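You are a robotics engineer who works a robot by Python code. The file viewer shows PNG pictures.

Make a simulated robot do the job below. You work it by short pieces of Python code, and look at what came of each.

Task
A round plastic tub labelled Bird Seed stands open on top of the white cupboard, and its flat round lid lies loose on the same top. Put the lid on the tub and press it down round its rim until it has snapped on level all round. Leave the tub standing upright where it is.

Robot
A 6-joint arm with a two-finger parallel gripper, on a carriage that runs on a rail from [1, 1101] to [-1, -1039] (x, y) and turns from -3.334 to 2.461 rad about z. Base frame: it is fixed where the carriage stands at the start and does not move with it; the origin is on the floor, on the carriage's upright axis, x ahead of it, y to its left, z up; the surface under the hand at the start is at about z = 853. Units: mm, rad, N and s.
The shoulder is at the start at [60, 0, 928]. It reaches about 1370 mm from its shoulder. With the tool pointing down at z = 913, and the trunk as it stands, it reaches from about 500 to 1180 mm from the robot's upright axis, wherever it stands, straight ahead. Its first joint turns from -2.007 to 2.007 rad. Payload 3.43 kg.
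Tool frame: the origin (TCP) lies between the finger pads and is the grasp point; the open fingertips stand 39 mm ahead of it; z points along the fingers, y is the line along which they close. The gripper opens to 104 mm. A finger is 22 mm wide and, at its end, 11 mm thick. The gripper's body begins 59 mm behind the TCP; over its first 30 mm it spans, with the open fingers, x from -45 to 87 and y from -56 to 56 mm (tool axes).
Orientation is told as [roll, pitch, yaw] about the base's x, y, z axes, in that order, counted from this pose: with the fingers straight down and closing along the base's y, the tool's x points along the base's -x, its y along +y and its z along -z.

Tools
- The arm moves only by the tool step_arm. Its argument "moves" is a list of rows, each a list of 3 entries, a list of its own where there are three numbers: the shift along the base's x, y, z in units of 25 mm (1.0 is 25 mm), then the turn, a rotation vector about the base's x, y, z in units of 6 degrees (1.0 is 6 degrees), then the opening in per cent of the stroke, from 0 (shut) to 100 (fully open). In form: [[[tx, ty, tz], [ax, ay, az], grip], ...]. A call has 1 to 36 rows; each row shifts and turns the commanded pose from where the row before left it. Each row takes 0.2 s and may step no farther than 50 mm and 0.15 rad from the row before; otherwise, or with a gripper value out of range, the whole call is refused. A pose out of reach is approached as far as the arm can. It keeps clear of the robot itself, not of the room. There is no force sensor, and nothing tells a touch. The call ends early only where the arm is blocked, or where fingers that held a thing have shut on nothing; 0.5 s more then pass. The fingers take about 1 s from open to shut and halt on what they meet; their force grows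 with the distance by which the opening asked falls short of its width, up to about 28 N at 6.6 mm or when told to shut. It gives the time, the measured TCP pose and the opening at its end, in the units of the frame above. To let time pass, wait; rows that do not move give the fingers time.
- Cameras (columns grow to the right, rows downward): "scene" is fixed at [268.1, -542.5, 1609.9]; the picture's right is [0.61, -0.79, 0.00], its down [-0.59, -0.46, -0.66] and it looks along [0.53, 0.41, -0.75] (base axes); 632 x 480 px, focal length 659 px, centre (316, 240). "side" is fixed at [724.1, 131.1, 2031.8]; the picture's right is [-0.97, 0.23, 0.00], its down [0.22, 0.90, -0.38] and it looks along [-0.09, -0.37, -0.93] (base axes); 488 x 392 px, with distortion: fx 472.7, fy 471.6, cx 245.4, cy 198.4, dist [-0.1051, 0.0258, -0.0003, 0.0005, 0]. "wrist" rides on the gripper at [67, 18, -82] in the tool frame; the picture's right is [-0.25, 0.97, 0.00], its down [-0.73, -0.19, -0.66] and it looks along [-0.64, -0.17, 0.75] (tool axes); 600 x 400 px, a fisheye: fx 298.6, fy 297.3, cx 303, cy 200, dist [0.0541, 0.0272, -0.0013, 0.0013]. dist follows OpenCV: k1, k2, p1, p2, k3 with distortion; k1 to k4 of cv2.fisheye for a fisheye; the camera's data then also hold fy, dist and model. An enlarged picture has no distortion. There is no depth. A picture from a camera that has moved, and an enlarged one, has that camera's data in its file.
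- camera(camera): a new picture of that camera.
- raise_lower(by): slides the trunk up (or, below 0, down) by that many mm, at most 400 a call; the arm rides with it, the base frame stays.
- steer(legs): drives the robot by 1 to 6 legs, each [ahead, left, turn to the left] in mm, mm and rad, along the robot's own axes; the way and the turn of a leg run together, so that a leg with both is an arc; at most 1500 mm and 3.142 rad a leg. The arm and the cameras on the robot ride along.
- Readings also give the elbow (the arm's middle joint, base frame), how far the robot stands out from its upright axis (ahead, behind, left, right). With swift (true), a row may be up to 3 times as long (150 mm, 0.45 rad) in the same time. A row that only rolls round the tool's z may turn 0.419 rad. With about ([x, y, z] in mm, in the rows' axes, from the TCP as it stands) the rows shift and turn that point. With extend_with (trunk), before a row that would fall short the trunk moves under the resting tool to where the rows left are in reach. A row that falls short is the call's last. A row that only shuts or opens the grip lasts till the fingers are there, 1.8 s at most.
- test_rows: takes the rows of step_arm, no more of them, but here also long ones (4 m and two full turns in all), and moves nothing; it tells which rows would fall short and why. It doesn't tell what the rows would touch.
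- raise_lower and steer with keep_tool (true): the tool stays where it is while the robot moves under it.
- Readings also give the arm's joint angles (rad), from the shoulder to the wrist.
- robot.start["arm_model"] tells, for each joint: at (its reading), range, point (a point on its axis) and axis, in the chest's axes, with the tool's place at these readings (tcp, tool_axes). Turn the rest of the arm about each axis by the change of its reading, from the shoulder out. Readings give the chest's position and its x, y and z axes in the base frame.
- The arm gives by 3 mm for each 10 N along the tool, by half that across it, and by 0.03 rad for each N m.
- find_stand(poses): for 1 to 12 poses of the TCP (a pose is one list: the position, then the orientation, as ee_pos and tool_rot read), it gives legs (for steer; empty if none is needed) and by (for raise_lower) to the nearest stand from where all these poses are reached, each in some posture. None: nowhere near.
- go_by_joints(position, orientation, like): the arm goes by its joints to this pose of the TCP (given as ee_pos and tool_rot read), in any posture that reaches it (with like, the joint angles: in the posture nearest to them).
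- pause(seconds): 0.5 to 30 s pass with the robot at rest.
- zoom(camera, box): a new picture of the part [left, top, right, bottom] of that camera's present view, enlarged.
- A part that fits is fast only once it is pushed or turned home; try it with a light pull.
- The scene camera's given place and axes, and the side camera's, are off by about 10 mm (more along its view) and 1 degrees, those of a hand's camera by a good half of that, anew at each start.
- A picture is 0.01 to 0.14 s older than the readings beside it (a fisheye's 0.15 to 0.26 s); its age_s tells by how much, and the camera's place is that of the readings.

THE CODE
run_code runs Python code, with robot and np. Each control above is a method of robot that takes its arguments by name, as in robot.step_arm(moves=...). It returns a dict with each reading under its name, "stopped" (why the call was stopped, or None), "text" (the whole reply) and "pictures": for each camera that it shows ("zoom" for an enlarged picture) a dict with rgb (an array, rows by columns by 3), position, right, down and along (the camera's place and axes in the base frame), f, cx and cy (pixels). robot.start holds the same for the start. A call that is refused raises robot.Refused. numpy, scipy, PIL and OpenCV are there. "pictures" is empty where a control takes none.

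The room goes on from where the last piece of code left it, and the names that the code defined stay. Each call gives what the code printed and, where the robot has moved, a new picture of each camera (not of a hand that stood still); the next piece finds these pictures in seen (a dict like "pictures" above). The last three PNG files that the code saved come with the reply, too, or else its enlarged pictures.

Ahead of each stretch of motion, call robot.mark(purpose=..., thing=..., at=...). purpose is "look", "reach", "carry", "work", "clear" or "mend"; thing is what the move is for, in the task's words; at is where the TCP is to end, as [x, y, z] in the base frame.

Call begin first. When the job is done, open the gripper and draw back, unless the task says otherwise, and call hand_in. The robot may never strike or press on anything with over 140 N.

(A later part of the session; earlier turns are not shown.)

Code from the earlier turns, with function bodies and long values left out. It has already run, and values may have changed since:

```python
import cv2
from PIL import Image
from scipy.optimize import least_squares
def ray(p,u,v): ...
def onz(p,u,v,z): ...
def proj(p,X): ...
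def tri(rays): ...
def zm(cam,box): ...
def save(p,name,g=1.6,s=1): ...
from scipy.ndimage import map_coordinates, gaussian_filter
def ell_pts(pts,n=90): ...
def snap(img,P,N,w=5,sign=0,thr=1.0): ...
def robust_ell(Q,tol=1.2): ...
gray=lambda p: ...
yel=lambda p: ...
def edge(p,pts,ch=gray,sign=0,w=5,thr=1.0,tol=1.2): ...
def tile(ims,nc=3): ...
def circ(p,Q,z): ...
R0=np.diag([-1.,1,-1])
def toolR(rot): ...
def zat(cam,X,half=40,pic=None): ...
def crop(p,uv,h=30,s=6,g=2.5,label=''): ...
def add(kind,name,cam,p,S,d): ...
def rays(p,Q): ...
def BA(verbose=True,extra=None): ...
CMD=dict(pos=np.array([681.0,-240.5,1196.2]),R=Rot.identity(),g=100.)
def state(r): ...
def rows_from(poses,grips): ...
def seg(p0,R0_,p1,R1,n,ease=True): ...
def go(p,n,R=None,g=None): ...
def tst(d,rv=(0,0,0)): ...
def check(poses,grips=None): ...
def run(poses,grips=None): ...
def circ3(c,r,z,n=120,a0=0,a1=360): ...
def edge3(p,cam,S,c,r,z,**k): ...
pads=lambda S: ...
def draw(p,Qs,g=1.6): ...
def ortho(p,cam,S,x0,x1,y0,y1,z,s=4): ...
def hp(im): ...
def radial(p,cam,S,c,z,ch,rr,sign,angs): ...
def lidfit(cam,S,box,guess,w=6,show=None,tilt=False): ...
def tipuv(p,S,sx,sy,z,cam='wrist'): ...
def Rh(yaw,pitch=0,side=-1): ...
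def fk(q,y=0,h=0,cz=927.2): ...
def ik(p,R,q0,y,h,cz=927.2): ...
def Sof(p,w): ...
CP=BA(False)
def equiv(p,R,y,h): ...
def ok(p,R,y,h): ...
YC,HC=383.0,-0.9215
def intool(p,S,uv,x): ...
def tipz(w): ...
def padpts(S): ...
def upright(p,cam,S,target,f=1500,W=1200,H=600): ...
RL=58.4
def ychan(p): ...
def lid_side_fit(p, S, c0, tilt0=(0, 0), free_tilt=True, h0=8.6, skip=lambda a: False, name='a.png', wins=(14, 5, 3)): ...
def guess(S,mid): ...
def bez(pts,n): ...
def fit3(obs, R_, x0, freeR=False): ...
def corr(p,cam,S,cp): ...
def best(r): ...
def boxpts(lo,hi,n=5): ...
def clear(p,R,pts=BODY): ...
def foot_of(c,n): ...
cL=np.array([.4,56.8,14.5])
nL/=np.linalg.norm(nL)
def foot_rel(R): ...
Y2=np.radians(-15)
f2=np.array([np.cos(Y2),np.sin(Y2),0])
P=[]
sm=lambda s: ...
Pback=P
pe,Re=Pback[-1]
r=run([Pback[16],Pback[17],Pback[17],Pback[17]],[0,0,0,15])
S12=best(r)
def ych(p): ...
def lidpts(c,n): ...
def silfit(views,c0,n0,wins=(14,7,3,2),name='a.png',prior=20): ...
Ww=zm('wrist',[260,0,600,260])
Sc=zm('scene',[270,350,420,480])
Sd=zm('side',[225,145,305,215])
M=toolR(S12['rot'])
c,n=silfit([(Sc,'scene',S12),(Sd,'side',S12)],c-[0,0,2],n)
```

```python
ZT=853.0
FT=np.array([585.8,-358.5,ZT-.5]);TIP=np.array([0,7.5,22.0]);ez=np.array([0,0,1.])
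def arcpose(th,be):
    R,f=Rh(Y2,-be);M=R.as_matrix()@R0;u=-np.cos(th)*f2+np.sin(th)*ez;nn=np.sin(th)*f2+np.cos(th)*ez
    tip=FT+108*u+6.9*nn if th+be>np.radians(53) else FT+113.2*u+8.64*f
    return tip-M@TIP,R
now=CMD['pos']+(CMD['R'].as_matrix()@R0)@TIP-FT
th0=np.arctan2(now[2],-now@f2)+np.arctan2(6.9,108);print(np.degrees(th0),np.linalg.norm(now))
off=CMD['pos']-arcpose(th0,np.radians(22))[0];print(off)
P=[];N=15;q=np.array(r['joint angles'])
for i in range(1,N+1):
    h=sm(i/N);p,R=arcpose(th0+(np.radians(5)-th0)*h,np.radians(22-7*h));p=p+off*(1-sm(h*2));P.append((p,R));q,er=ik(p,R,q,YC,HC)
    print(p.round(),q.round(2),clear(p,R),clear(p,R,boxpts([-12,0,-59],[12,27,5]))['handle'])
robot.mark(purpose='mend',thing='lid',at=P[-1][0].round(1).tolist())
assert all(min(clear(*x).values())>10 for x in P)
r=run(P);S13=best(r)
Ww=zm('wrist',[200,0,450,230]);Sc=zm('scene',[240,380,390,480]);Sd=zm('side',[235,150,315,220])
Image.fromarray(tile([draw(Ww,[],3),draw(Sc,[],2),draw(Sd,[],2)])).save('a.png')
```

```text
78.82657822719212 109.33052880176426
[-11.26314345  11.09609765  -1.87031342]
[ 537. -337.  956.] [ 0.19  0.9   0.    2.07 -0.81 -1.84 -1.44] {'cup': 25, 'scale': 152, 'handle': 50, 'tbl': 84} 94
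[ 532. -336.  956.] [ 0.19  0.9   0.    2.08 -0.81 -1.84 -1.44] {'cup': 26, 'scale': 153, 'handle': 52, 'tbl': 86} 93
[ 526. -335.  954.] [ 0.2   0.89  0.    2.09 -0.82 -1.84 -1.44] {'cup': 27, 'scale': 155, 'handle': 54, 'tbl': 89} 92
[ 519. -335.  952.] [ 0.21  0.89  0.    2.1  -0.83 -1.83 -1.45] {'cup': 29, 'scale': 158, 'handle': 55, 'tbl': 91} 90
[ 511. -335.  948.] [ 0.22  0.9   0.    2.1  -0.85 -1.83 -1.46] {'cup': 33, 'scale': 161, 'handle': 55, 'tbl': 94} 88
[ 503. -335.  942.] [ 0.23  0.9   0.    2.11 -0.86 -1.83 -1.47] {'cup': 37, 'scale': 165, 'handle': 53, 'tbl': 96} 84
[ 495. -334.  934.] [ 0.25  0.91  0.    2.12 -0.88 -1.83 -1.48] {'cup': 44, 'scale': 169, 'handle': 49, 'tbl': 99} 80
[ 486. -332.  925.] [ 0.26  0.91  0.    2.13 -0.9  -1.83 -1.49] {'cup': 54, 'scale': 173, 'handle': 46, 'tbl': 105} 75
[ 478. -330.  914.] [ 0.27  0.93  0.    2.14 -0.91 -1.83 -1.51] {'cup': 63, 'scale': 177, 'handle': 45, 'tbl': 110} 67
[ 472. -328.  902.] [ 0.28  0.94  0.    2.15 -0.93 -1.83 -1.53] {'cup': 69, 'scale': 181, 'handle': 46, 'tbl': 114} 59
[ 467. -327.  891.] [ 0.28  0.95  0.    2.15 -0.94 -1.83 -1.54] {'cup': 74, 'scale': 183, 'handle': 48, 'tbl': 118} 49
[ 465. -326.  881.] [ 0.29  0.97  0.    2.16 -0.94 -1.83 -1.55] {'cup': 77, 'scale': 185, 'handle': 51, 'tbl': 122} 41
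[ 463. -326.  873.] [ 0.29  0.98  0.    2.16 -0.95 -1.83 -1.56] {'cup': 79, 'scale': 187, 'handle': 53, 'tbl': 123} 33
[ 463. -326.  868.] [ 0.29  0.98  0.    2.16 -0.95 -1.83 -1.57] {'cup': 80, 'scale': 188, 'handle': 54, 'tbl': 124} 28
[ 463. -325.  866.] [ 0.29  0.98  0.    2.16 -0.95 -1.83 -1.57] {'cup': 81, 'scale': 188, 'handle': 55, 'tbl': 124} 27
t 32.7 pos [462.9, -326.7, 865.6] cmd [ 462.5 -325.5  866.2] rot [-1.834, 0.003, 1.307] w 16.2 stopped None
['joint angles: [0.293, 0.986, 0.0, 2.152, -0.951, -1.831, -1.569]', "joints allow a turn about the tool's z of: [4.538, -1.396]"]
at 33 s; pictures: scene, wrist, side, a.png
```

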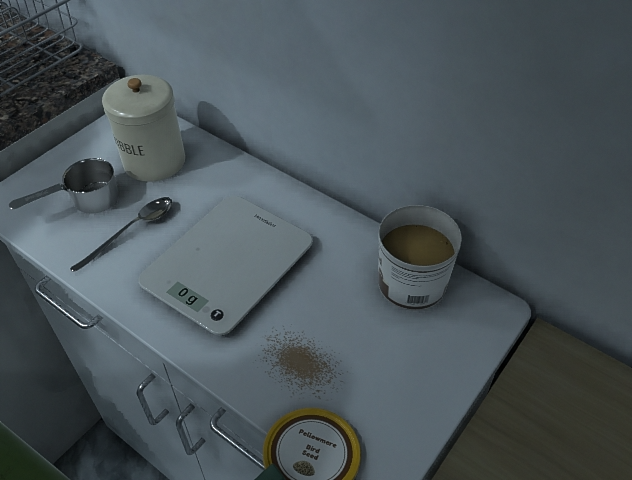

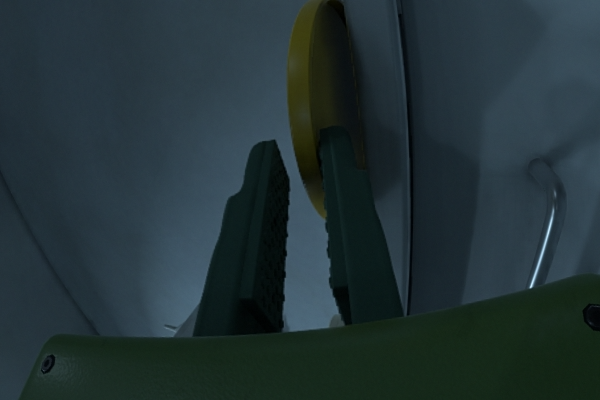

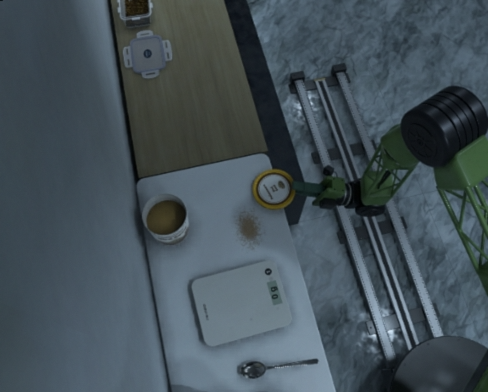

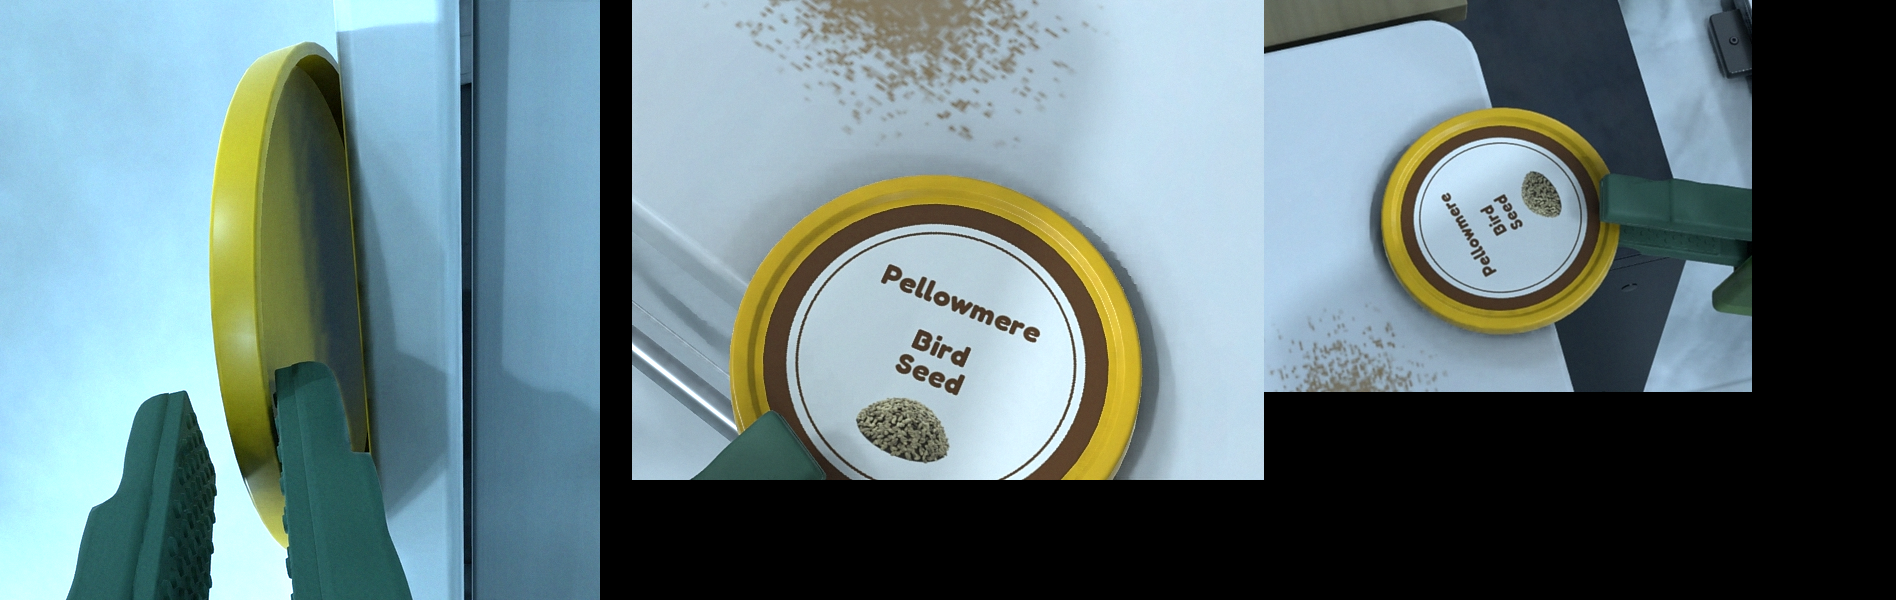

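```python
M=toolR(S13['rot'])
n0=np.sin(np.radians(5))*f2+np.cos(np.radians(5))*ez
c,n=silfit([(Sc,'scene',S13),(Sd,'side',S13)],[526,-344,856],n0,wins=(20,14,7,3,2));print(foot_of(c,n))
cw,nw=silfit([(Ww,'wrist',S13)],c+[1.4,0,2],n,wins=(14,7,3,2),name='b.png');print(M.T@(cw-S13['pos']),M.T@nw,foot_of(cw,nw))
def ringpts(c,n,r_,b,k=90):
    a=np.cross(n,[0.3,1,0.1]);a/=np.linalg.norm(a);bb=np.cross(n,a);t=np.linspace(0,2*np.pi,k,endpoint=False)
    return c+b*n+r_*(np.outer(np.cos(t),a)+np.outer(np.sin(t),bb))
Wt=zm('wrist',[275,0,375,70]);q=corr(Wt,'wrist',S13,CP)
Image.fromarray(cv2.resize(draw(Wt,[proj(q,ringpts(cw,nw,56,0)),proj(q,ringpts(cw,nw,56,6.5)),proj(q,ringpts(cw,nw,58.4,0))],4),None,fx=1.6,fy=1.6)).save('c.png')
import glob;print(sorted(glob.glob('*zoom.png'))[-12:])
```

```text
['scene', 'side'] c [ 525.87 -340.57  854.43] n [ 0.0649 -0.0128  0.9978] tilt 3.79 az -11.2 pts [72, 103] med 0.24
[ 583.04434171 -351.85262539  850.56372384]
['wrist'] c [ 532.89 -340.9   859.88] n [ 0.0572 -0.0099  0.9983] tilt 3.33 az -9.9 pts [56] med 0.17
[-3.96335958 24.38571214 67.59683276] [-0.00319533 -0.94903087  0.31516694] [ 590.33132815 -350.87569512  856.48812083]
[]
at 33 s; pictures: a.png, b.png, c.png
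```

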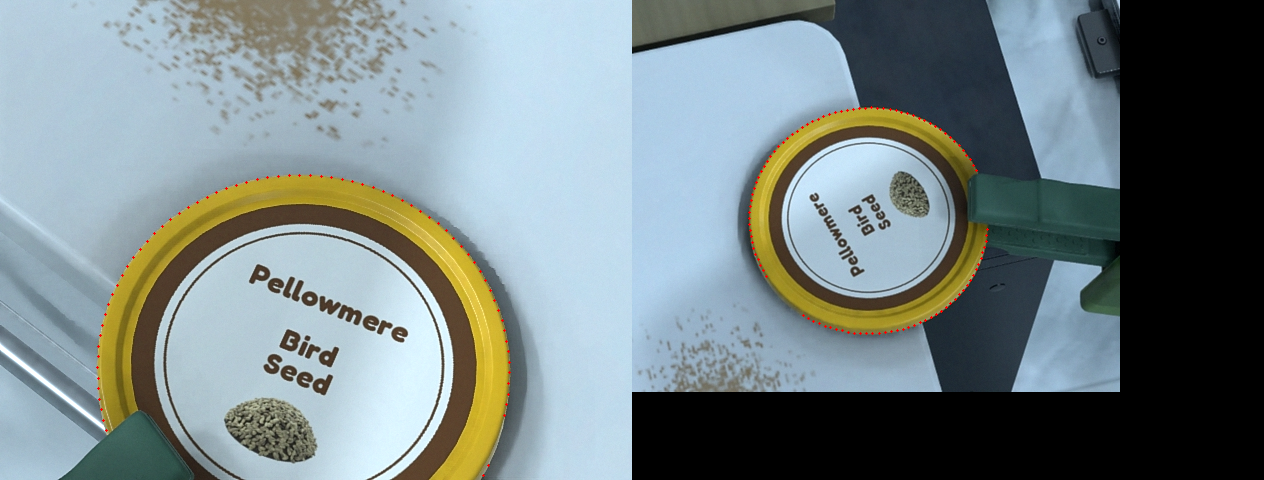

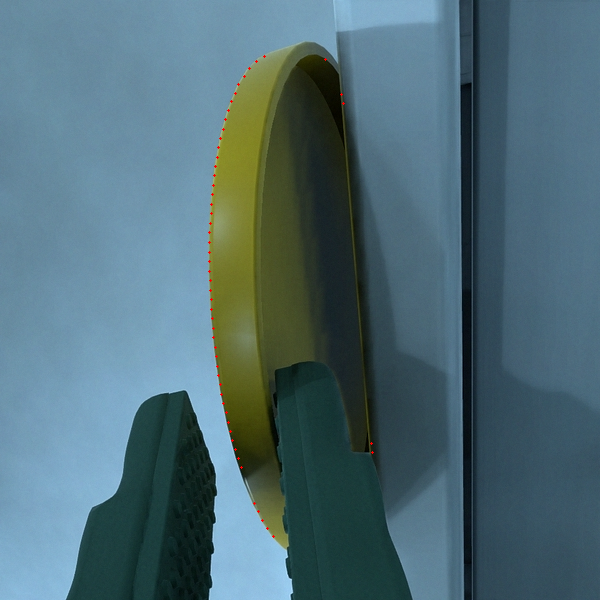

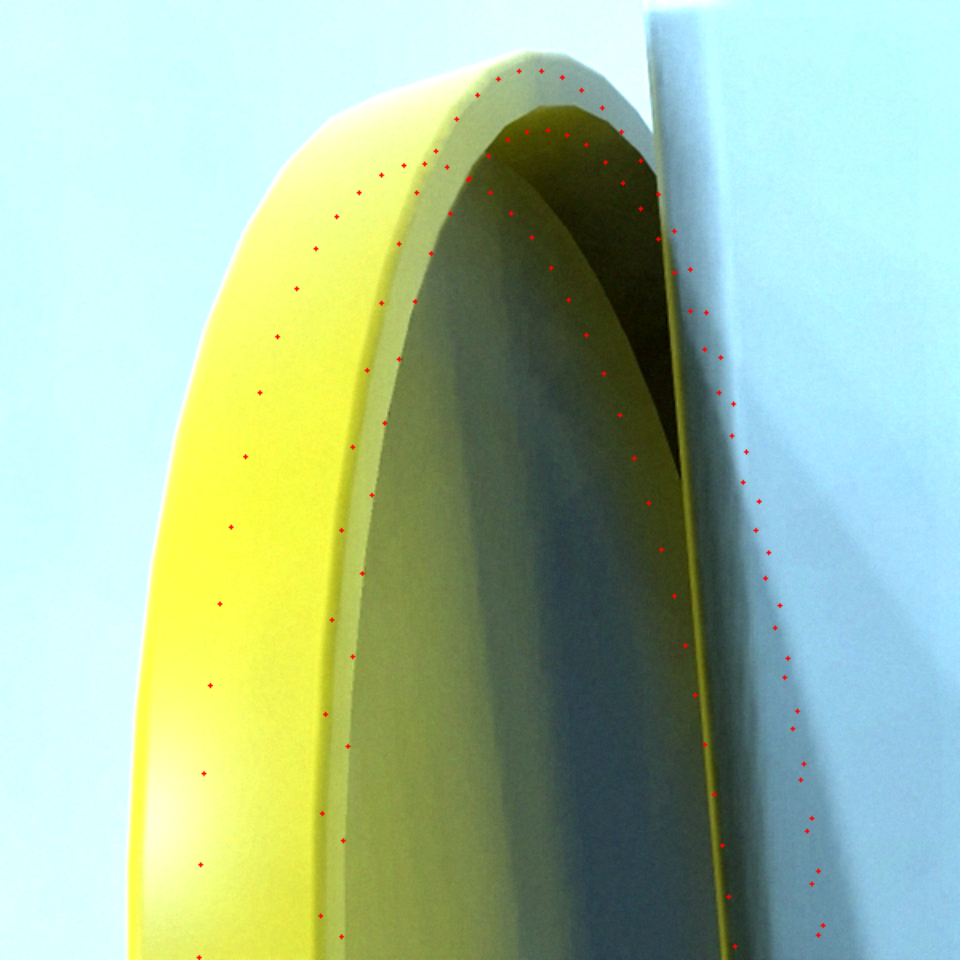

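```python
Wq=zm('wrist',[260,0,600,260]);q=corr(Wq,'wrist',S12,CP)
c12=np.array([572.8,-349.8,907.97]);n12=np.array([0.8001,-0.537,0.2673])
def rad(uv,b):
    o,d=ray(q,(uv[0]+.5)/1.5-.5,(uv[1]+.5)/1.5-.5);X=o+d*((c12+b*n12-o)@n12)/(d@n12);return np.linalg.norm(X-c12-b*n12)
print('mouth inner',[round(rad(uv,0),1) for uv in [(600,148),(480,163),(300,255),(150,385),(785,225),(797,285),(780,345),(720,435),(300,659)]])
for b in (4,5,6,7): print(b,[round(rad(uv,b),1) for uv in [(722,175),(755,220),(766,280),(750,345),(700,425),(620,505),(540,560),(400,622),(300,642)]])
for uv in [(115,529),(163,527),(181,600),(196,602),(205,645),(240,750),(270,870)]: print(intool(Wq,S12,(uv[0]/1.5,uv[1]/1.5),10.85).round(1))
Tz=zm('scene',[372,198,470,312]);save(Tz,'a.png',2,2)
```

```text
mouth inner [np.float64(56.2), np.float64(56.3), np.float64(54.5), np.float64(54.3), np.float64(56.7), np.float64(56.5), np.float64(55.8), np.float64(54.1), np.float64(55.7)]
4 [np.float64(56.2), np.float64(55.9), np.float64(55.6), np.float64(55.0), np.float64(53.8), np.float64(52.4), np.float64(51.3), np.float64(51.2), np.float64(52.7)]
5 [np.float64(56.2), np.float64(56.1), np.float64(56.0), np.float64(55.7), np.float64(54.7), np.float64(53.7), np.float64(52.9), np.float64(53.0), np.float64(54.3)]
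6 [np.float64(56.3), np.float64(56.3), np.float64(56.5), np.float64(56.3), np.float64(55.7), np.float64(55.0), np.float64(54.4), np.float64(54.8), np.float64(56.0)]
7 [np.float64(56.4), np.float64(56.6), np.float64(56.9), np.float64(57.0), np.float64(56.7), np.float64(56.4), np.float64(56.0), np.float64(56.6), np.float64(57.7)]
[10.9  9.2 22.2]
[10.9 19.3 18.3]
[10.9 19.3 -8.5]
[10.9 21.6 -9.9]
[ 10.9  21.1 -21. ]
[ 10.9  21.8 -41.2]
[ 10.9  21.4 -56.2]
at 33 s; pictures: a.png
```

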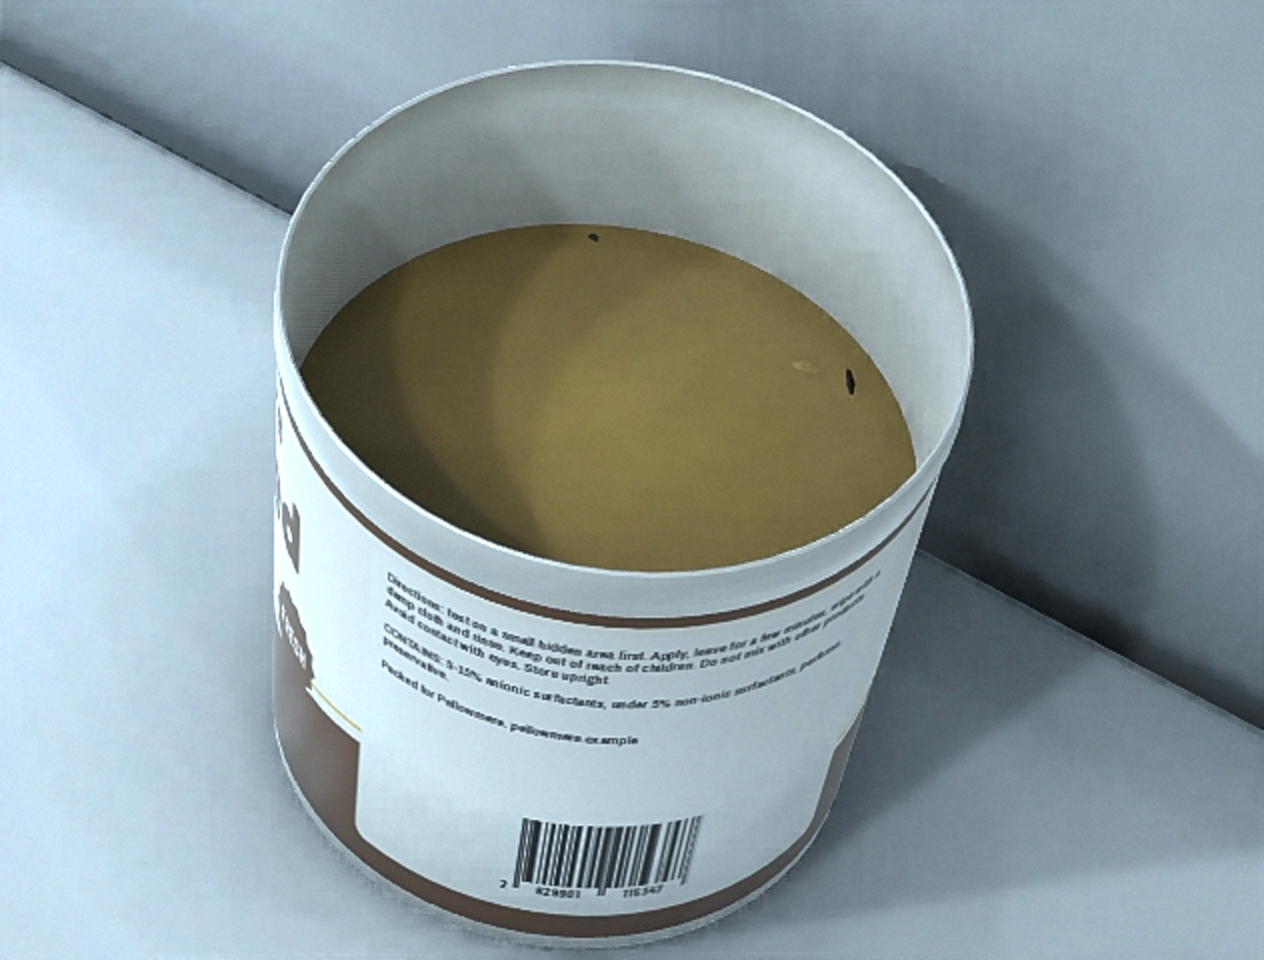

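```python
R2,ff=Rh(Y2,-np.radians(15));left=np.array([-f2[1],f2[0],0])
p0=CMD['pos'].copy();p1=p0-ez*9.2;p2=p1+ff*13+left*2.7
robot.mark(purpose='mend',thing='lid',at=p2.round(1).tolist())
P=[(x,R2) for x in (p0-ez*3,p0-ez*7.5,p1,p1+(p2-p1)*.3,p1+(p2-p1)*.75,p2,p2,p2)]
r=run(P,[15]*7+[0]);S14=best(r)
Ww=zm('wrist',[200,0,450,230]);Sc=zm('scene',[240,380,390,480]);Sd=zm('side',[235,150,315,220])
c,n=silfit([(Sc,'scene',S14),(Sd,'side',S14)],[525.5,-340.6,852],ez,wins=(14,7,3,2));print(foot_of(c,n))
M=toolR(S14['rot']);print(M.T@(c+[1.4,0,2]-S14['pos']),M.T@n)
save(Ww,'b.png',3.5,1.5)
```

```text
t 35.1 pos [475.7, -325.4, 860.1] cmd [ 475.4 -326.1  860.3] rot [-1.834, 0.002, 1.307] w 10.0 stopped None
['joint angles: [0.276, 0.995, 0.0, 2.14, -0.932, -1.829, -1.566]', "joints allow a turn about the tool's z of: [4.538, -1.396]"]
['scene', 'side'] c [ 526.1  -340.03  853.96] n [-0.0238 -0.0078  0.9997] tilt 1.44 az -161.8 pts [70, 105] med 0.24
[ 470.62240406 -358.2288353   852.49440372]
[ 0.26062076 18.10427742 50.93689642] [ 0.01513686 -0.97079339  0.23943906]
at 35 s; pictures: scene, wrist, side, a.png, b.png
```

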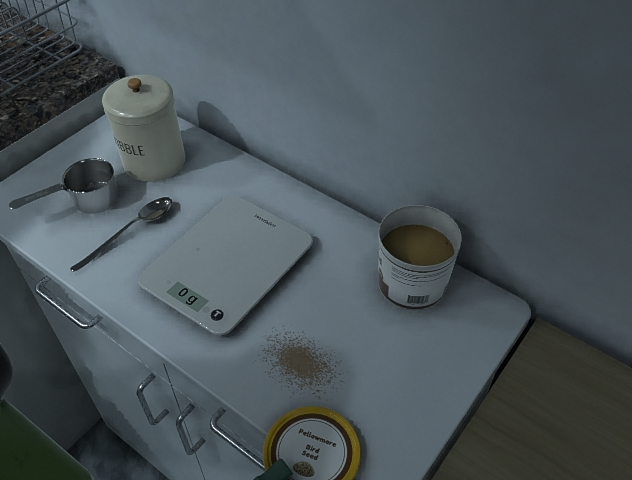

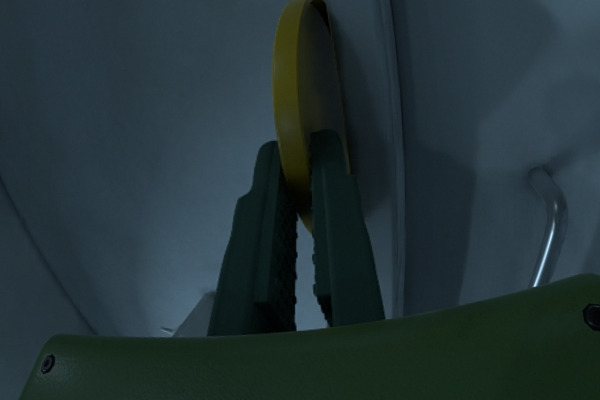

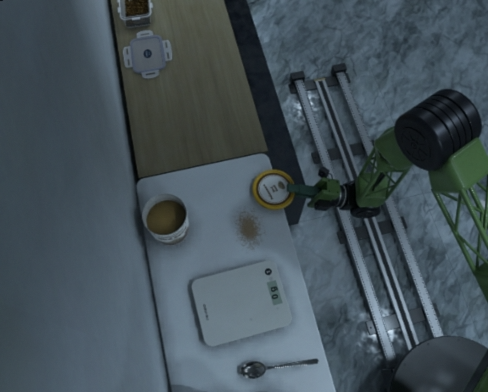

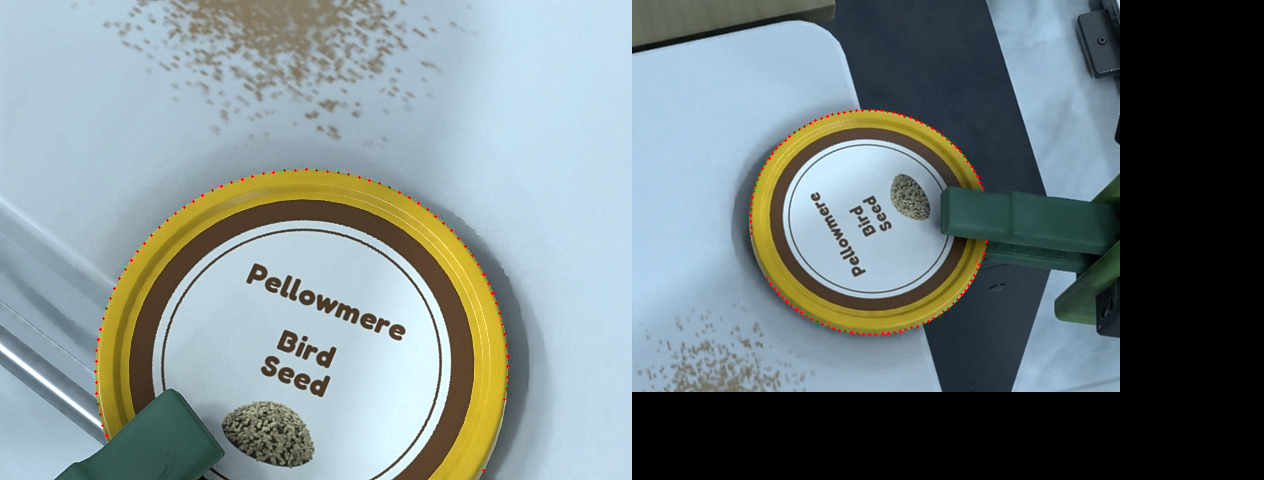

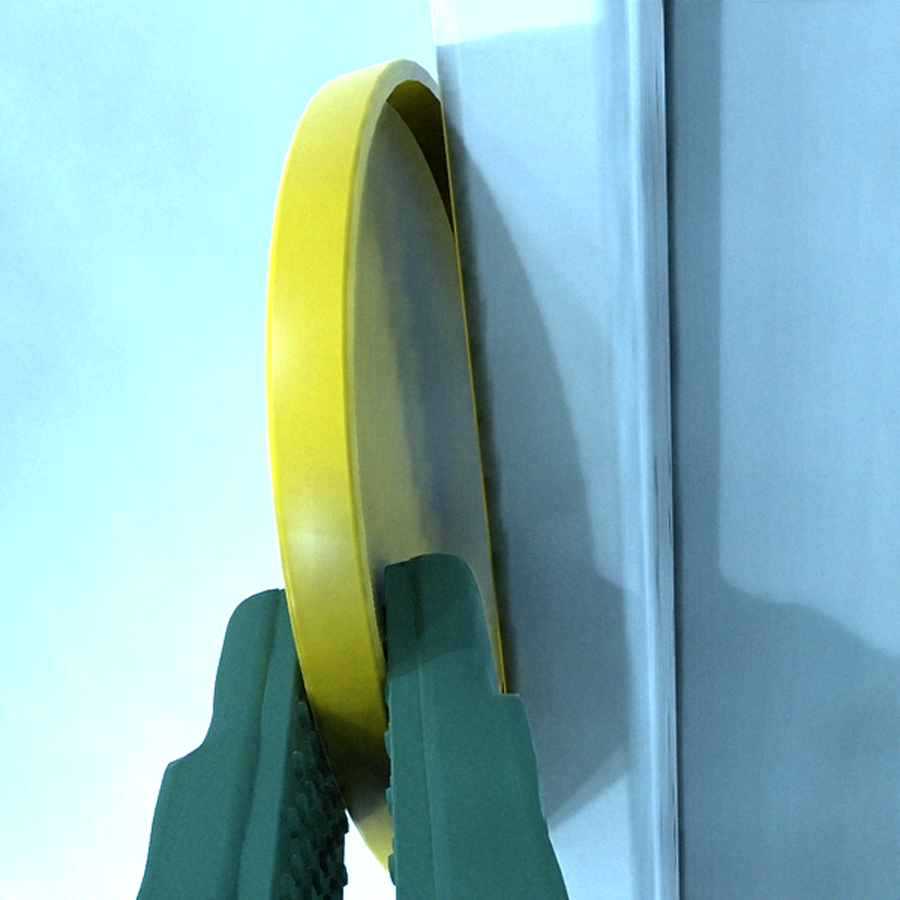

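```python
cL=np.array([.3,18.1,50.9]);nL=np.array([0,-.971,.239]);nL/=np.linalg.norm(nL);uL=np.array([0,nL[2],-nL[1]])
PfL=cL+56.2*uL
TUB=np.array([821.65,-298.3,958.5]);TUBr=TUB+[-1.5,-.5,2.2]
Y3=np.radians(-20);f3=np.array([np.cos(Y3),np.sin(Y3),0]);l3=np.array([-f3[1],f3[0],0])
R3,_=Rh(Y3,-np.radians(1.5))
pT=TUBr+59*f3+9*ez-(R3.as_matrix()@R0)@PfL
p0=CMD['pos'].copy();N=18
path=bez([p0,p0+[10,0,150],pT+[-140,-15,35],pT],N);P=[];q=np.array(r['joint angles']);okk=True
for i,x in enumerate(path):
    h=sm(((i+1)/N-.15)/.75);R,_=Rh(Y2+(Y3-Y2)*h,-np.radians(15-13.5*h));P.append((x,R))
    M=R.as_matrix()@R0;X=lidpts(x+M@cL,M@nL);d=np.hypot(np.maximum(np.linalg.norm(X[:,:2]-TUBr[:2],axis=1)-55.2,0),np.maximum(X[:,2]-TUBr[2],0)).min()
    q,er=ik(x,R,q,YC,HC);cl=clear(x,R);print(x.round(),q.round(2),'lid-tub',round(d),'xmax',round(X[:,0].max()),cl);okk&=d>7 and min(cl.values())>15
assert okk
robot.mark(purpose='carry',thing='lid',at=(pT-14*ez-3*f3).round(1).tolist())
r=run(P);S15=best(r)
Ww=zm('wrist',[200,0,450,230]);Sc=zm('scene',[355,170,485,290]);Sd=zm('side',[130,180,210,250])
Image.fromarray(tile([draw(Ww,[],3),draw(Sc,[],2),draw(Sd,[],2)])).save('a.png')
```

```text
[ 476. -326.  864.] [ 0.27  0.99  0.    2.14 -0.93 -1.83 -1.56] lid-tub 182 xmax 586 {'cup': 67, 'scale': 180, 'handle': 41, 'tbl': 113}
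[ 477. -326.  875.] [ 0.27  0.97  0.    2.15 -0.93 -1.82 -1.55] lid-tub 181 xmax 587 {'cup': 66, 'scale': 177, 'handle': 40, 'tbl': 112}
[ 480. -326.  892.] [ 0.27  0.95  0.    2.15 -0.92 -1.8  -1.53] lid-tub 178 xmax 590 {'cup': 63, 'scale': 174, 'handle': 38, 'tbl': 110}
[ 486. -325.  911.] [ 0.26  0.91  0.    2.15 -0.9  -1.78 -1.51] lid-tub 172 xmax 596 {'cup': 58, 'scale': 169, 'handle': 41, 'tbl': 109}
[ 495. -323.  932.] [ 0.25  0.88  0.    2.16 -0.88 -1.75 -1.48] lid-tub 163 xmax 605 {'cup': 50, 'scale': 162, 'handle': 53, 'tbl': 111}
[ 509. -321.  953.] [ 0.22  0.84  0.    2.15 -0.85 -1.7  -1.46] lid-tub 149 xmax 619 {'cup': 47, 'scale': 155, 'handle': 69, 'tbl': 116}
[ 527. -318.  971.] [ 0.2   0.81  0.    2.15 -0.82 -1.65 -1.43] lid-tub 130 xmax 637 {'cup': 53, 'scale': 148, 'handle': 84, 'tbl': 123}
[ 550. -314.  987.] [ 0.16  0.78  0.    2.14 -0.78 -1.59 -1.41] lid-tub 109 xmax 660 {'cup': 64, 'scale': 142, 'handle': 97, 'tbl': 132}
[ 577. -310.  999.] [ 0.12  0.76  0.    2.12 -0.73 -1.53 -1.39] lid-tub 85 xmax 686 {'cup': 74, 'scale': 137, 'handle': 110, 'tbl': 144}
[ 606. -305. 1007.] [ 0.08  0.74  0.    2.1  -0.69 -1.47 -1.38] lid-tub 60 xmax 715 {'cup': 82, 'scale': 131, 'handle': 114, 'tbl': 155}
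[ 637. -301. 1011.] [ 0.04  0.74  0.    2.07 -0.65 -1.4  -1.37] lid-tub 38 xmax 746 {'cup': 86, 'scale': 123, 'handle': 113, 'tbl': 164}
[ 667. -296. 1013.] [-0.    0.74  0.    2.04 -0.61 -1.34 -1.36] lid-tub 29 xmax 776 {'cup': 80, 'scale': 109, 'handle': 113, 'tbl': 169}
[ 697. -292. 1012.] [-0.04  0.74  0.    2.   -0.57 -1.29 -1.36] lid-tub 25 xmax 804 {'cup': 78, 'scale': 94, 'handle': 115, 'tbl': 172}
[ 723. -289. 1009.] [-0.07  0.75  0.    1.97 -0.54 -1.25 -1.36] lid-tub 21 xmax 830 {'cup': 77, 'scale': 83, 'handle': 116, 'tbl': 174}
[ 745. -286. 1005.] [-0.1   0.76  0.    1.94 -0.51 -1.21 -1.36] lid-tub 16 xmax 852 {'cup': 76, 'scale': 76, 'handle': 116, 'tbl': 174}
[ 761. -284. 1002.] [-0.12  0.77  0.    1.92 -0.49 -1.19 -1.36] lid-tub 12 xmax 868 {'cup': 74, 'scale': 71, 'handle': 116, 'tbl': 173}
[ 772. -283.  999.] [-0.13  0.78  0.    1.9  -0.48 -1.19 -1.36] lid-tub 10 xmax 879 {'cup': 72, 'scale': 68, 'handle': 116, 'tbl': 172}
[ 776. -282.  998.] [-0.13  0.78  0.    1.9  -0.48 -1.18 -1.36] lid-tub 10 xmax 883 {'cup': 71, 'scale': 67, 'handle': 116, 'tbl': 171}
t 39.2 pos [774.4, -282.2, 996.7] cmd [ 775.8 -282.4  998.5] rot [-1.599, -0.002, 1.22] w 10.0 stopped None
['joint angles: [-0.127, 0.785, 0.0, 1.897, -0.48, -1.187, -1.365]', "joints allow a turn about the tool's z of: [4.363, -1.571]"]
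at 39 s; pictures: scene, wrist, side, a.png
```

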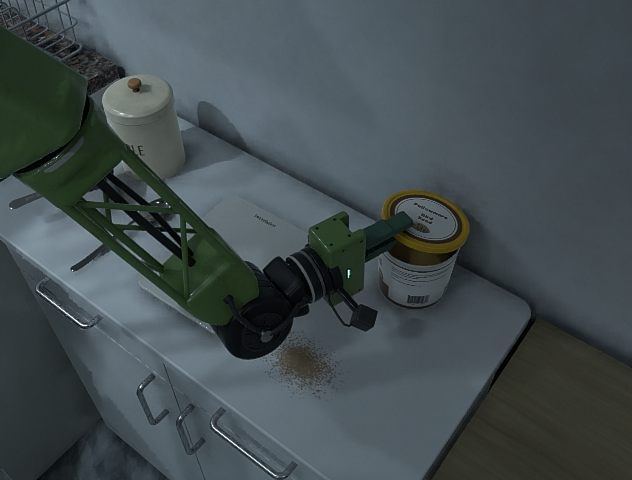

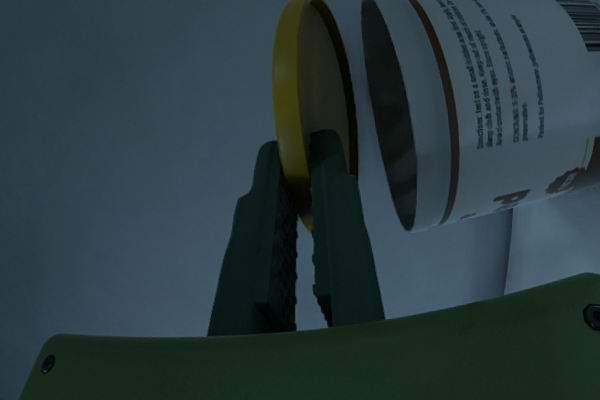

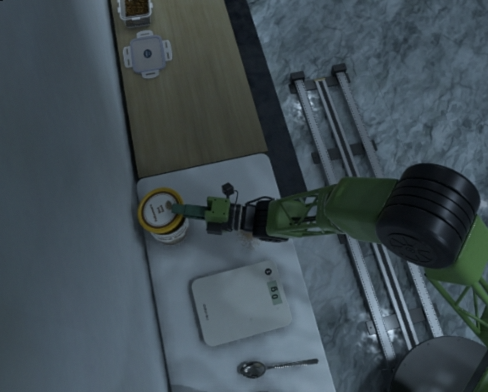

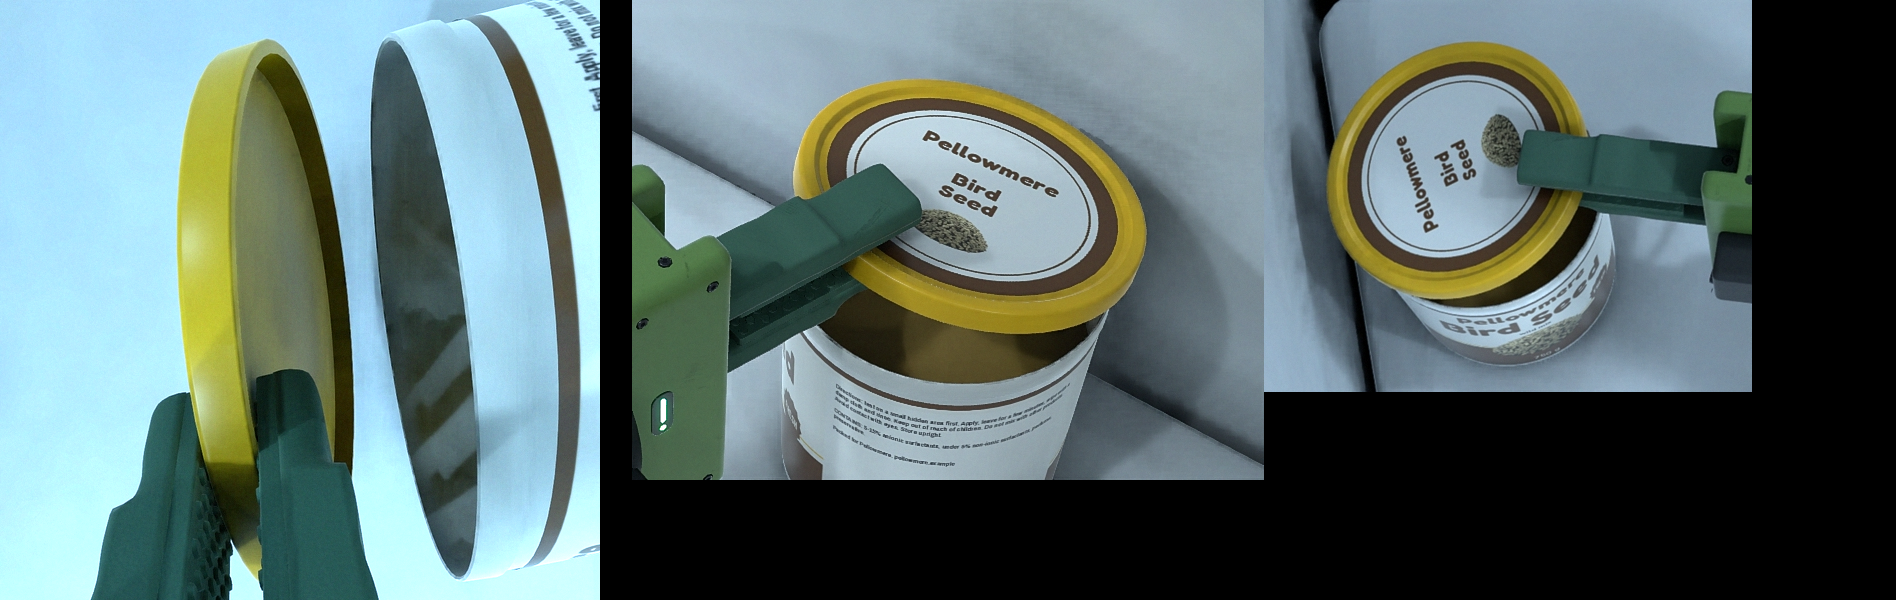

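```python
Ww=zm('wrist',[215,0,465,245])
M=toolR(S15['rot'])
def rel(c,n,T):
    u=f3-n*(f3@n);u/=np.linalg.norm(u);Pf=c+56.2*u-T
    print('  centre rel (f,l,z)',np.array([(c-T)@f3,(c-T)@l3,(c-T)[2]]).round(2),'far inner pt',np.array([Pf@f3,Pf@l3,Pf[2]]).round(2),'tilt f,l deg',np.degrees(np.arcsin([n@f3,n@l3])).round(2))
c,n=silfit([(Sc,'scene',S15),(Sd,'side',S15)],S15['pos']+M@cL+[1.5,.5,-2.2],M@nL,wins=(14,7,3,2));rel(c,n,TUB)
print('in tool',M.T@(c-S15['pos']),M.T@n)
cw,nw=silfit([(Ww,'wrist',S15)],S15['pos']+M@cL,M@nL,wins=(14,7,3,2),name='b.png');print('in tool',M.T@(cw-S15['pos']),M.T@nw)
q=corr(Ww,'wrist',S15,CP)
Image.fromarray(cv2.resize(draw(Ww,[proj(q,ringpts(TUBr,ez,54.44,0))],2.6),None,fx=2,fy=2,interpolation=cv2.INTER_CUBIC)).save('c.png')
```

```text
['scene', 'side'] c [ 825.53 -299.83  979.62] n [ 0.1957 -0.0774  0.9776] tilt 12.15 az -21.6 pts [83, 79] med 0.24
  centre rel (f,l,z) [ 4.17 -0.11 21.12] far inner pt [59.11 -0.04  9.3 ] tilt f,l deg [12.14 -0.33]
in tool [-0.78585566 19.42410793 52.85594682] [ 0.00418365 -0.97143604  0.23726466]
['wrist'] c [ 824.44 -299.64  981.67] n [ 0.1897 -0.0748  0.979 ] tilt 11.76 az -21.5 pts [91] med 0.21
in tool [-0.59023063 17.34700773 51.82720654] [ 0.00384697 -0.97300474  0.23075308]
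at 39 s; pictures: a.png, b.png, c.png
```

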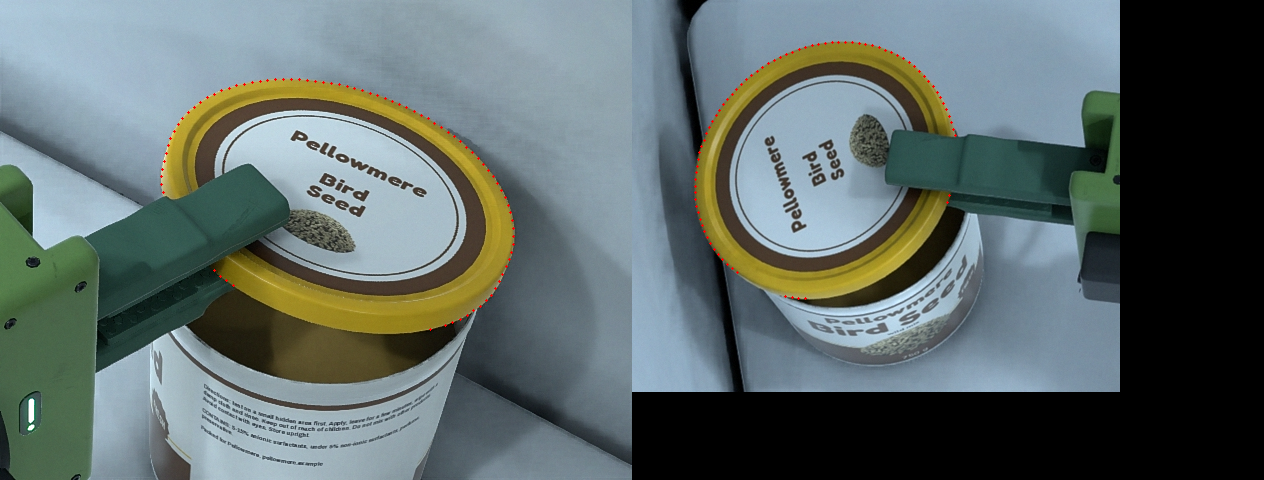

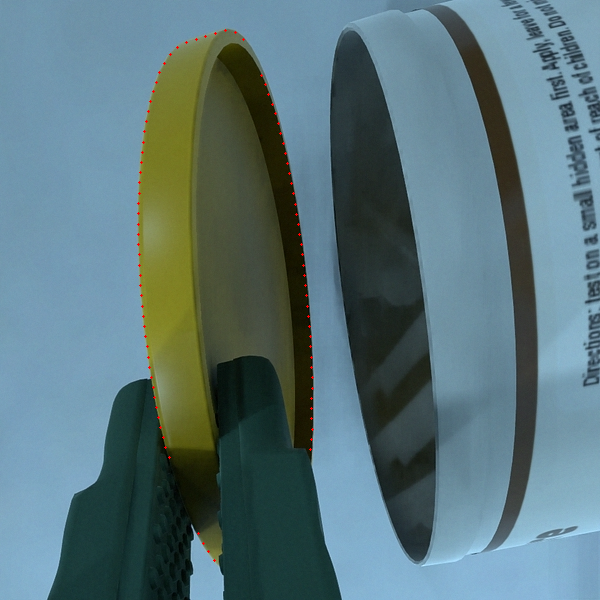

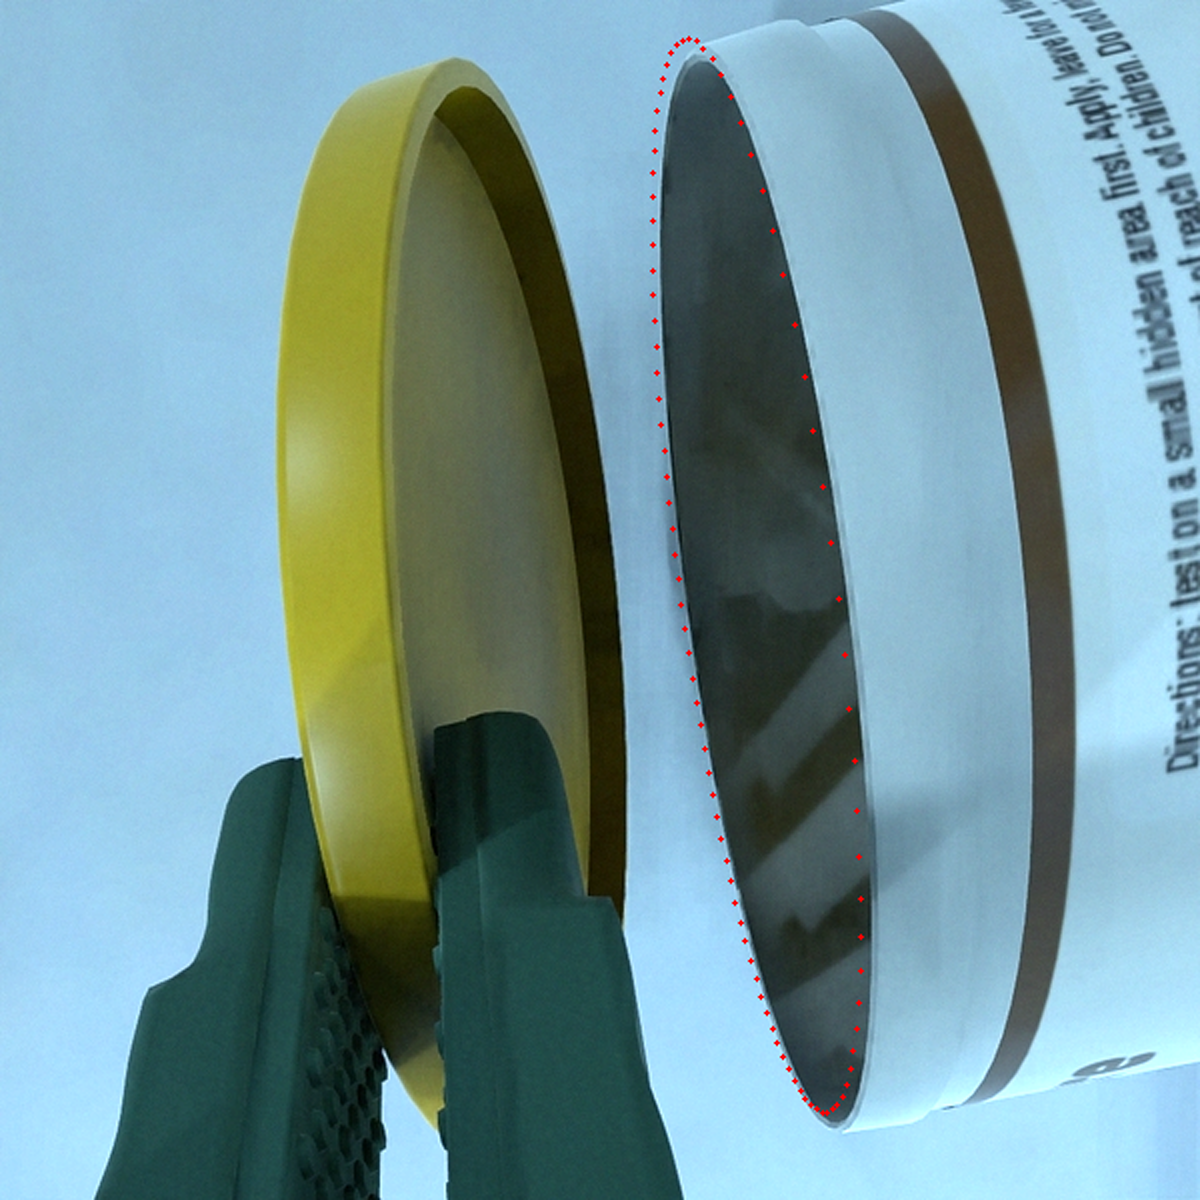

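```python
Qr=edge(Ww,np.array([(700,59),(672,120),(662,300),(676,560),(722,830),(785,1050),(838,1122),(866,1040),(868,850),(842,560),(795,280),(745,110)])/2,sign=1,w=2.5,thr=3)
print(len(Qr))
for Rr in (53.8,54.1,54.4):
    cr_,nr,_,sd=fit3([(q,Qr)],Rr,(TUBr,ez));print(Rr,cr_.round(2),nr.round(4),round(sd,2));rel(cw,nw,cr_)
qs=corr(Tz,'scene',S13,CP)
for nm,uvs in (('outer',[(274,300),(974,345),(600,60)]),('inner',[(280,300),(968,345),(600,66),(645,571)])):
    print(nm,[np.linalg.norm(onz(qs,u/2-.25,v/2-.25,TUB[2])[:2]-TUB[:2]).round(2) for u,v in uvs])
```

```text
85
53.8 [ 818.47 -297.65  960.15] [0.0018 0.0014 1.    ] 0.3
  centre rel (f,l,z) [ 6.29  0.17 21.52] far inner pt [61.31  0.23 10.07] tilt f,l deg [11.76 -0.31]
54.1 [ 819.26 -297.56  960.04] [0.0018 0.0014 1.    ] 0.3
  centre rel (f,l,z) [ 5.59 -0.19 21.63] far inner pt [60.61 -0.12 10.17] tilt f,l deg [11.76 -0.31]
54.4 [ 820.04 -297.46  959.93] [0.0018 0.0014 1.    ] 0.3
  centre rel (f,l,z) [ 4.88 -0.54 21.74] far inner pt [59.9  -0.48 10.28] tilt f,l deg [11.76 -0.31]
outer [np.float64(55.91), np.float64(54.95), np.float64(54.83)]
inner [np.float64(54.95), np.float64(54.02), np.float64(53.44), np.float64(54.34)]
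at 39 s; pictures: none, as the robot has not moved
```

```python
p0=CMD['pos'].copy();p1=p0-14.3*ez-1*f3;p2=p1-17.3*f3
robot.mark(purpose='carry',thing='lid',at=p2.round(1).tolist())
r=run(seg(p0,R3,p1,R3,4)+seg(p1,R3,p2,R3,7));S16=best(r)
def look(S,cg,ng,Tg):
    global Ww,Sc,Sd
    Ww=zm('wrist',[215,0,465,245]);Sc=zm('scene',[345,185,485,325]);Sd=zm('side',[135,180,215,250])
    c,n=silfit([(Sc,'scene',S),(Sd,'side',S)],cg,ng,wins=(14,7,3,2))
    # tub foot from the lower edge of the label's brown band
    return c,n
M=toolR(S16['rot'])
c,n=look(S16,S16['pos']+M@np.array([-.8,19.4,52.9]),M@nL,None);print('in tool',M.T@(c-S16['pos']),M.T@n)
def tubshift(p,S):
    # match the tub's lower part against the earlier picture Tz (tub at TUB)
    a=ortho(Tz,'scene',S13,775,815,-350,-290,851,s=6).astype(np.float32).mean(2)
    b=ortho(p,'scene',S,750,840,-375,-265,851,s=6).astype(np.float32).mean(2)
    m=cv2.matchTemplate(b,a,cv2.TM_CCOEFF_NORMED);i=np.unravel_index(m.argmax(),m.shape)
    d=np.array([25-i[0]/6,25-i[1]/6,0])*.985;print('tub shift',d.round(2),'score',round(float(m.max()),2),'tub',(TUB+d).round(2));return TUB+d
T=tubshift(Sc,S16);rel(c,n,T)
save(Ww,'b.png',3,1.5)
```

```text
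t 41.6 pos [757.2, -277.2, 984.6] cmd [ 758.6 -276.1  984.2] rot [-1.602, 0.0, 1.221] w 10.0 stopped None
['joint angles: [-0.117, 0.791, 0.0, 1.939, -0.483, -1.232, -1.382]', "joints allow a turn about the tool's z of: [4.363, -1.571]"]
['scene', 'side'] c [ 807.95 -293.58  966.24] n [ 0.1928 -0.0761  0.9783] tilt 11.96 az -21.5 pts [96, 105] med 0.22
in tool [-1.22549272 19.69724699 52.23396139] [ 0.00546895 -0.97169025  0.23619517]
tub shift [-13.46   5.25   0.  ] score 0.67 tub [ 808.19 -293.05  958.5 ]
  centre rel (f,l,z) [-0.05 -0.58  7.74] far inner pt [54.93 -0.52 -3.9 ] tilt f,l deg [11.96 -0.32]
at 42 s; pictures: scene, wrist, side, a.png, b.png
```

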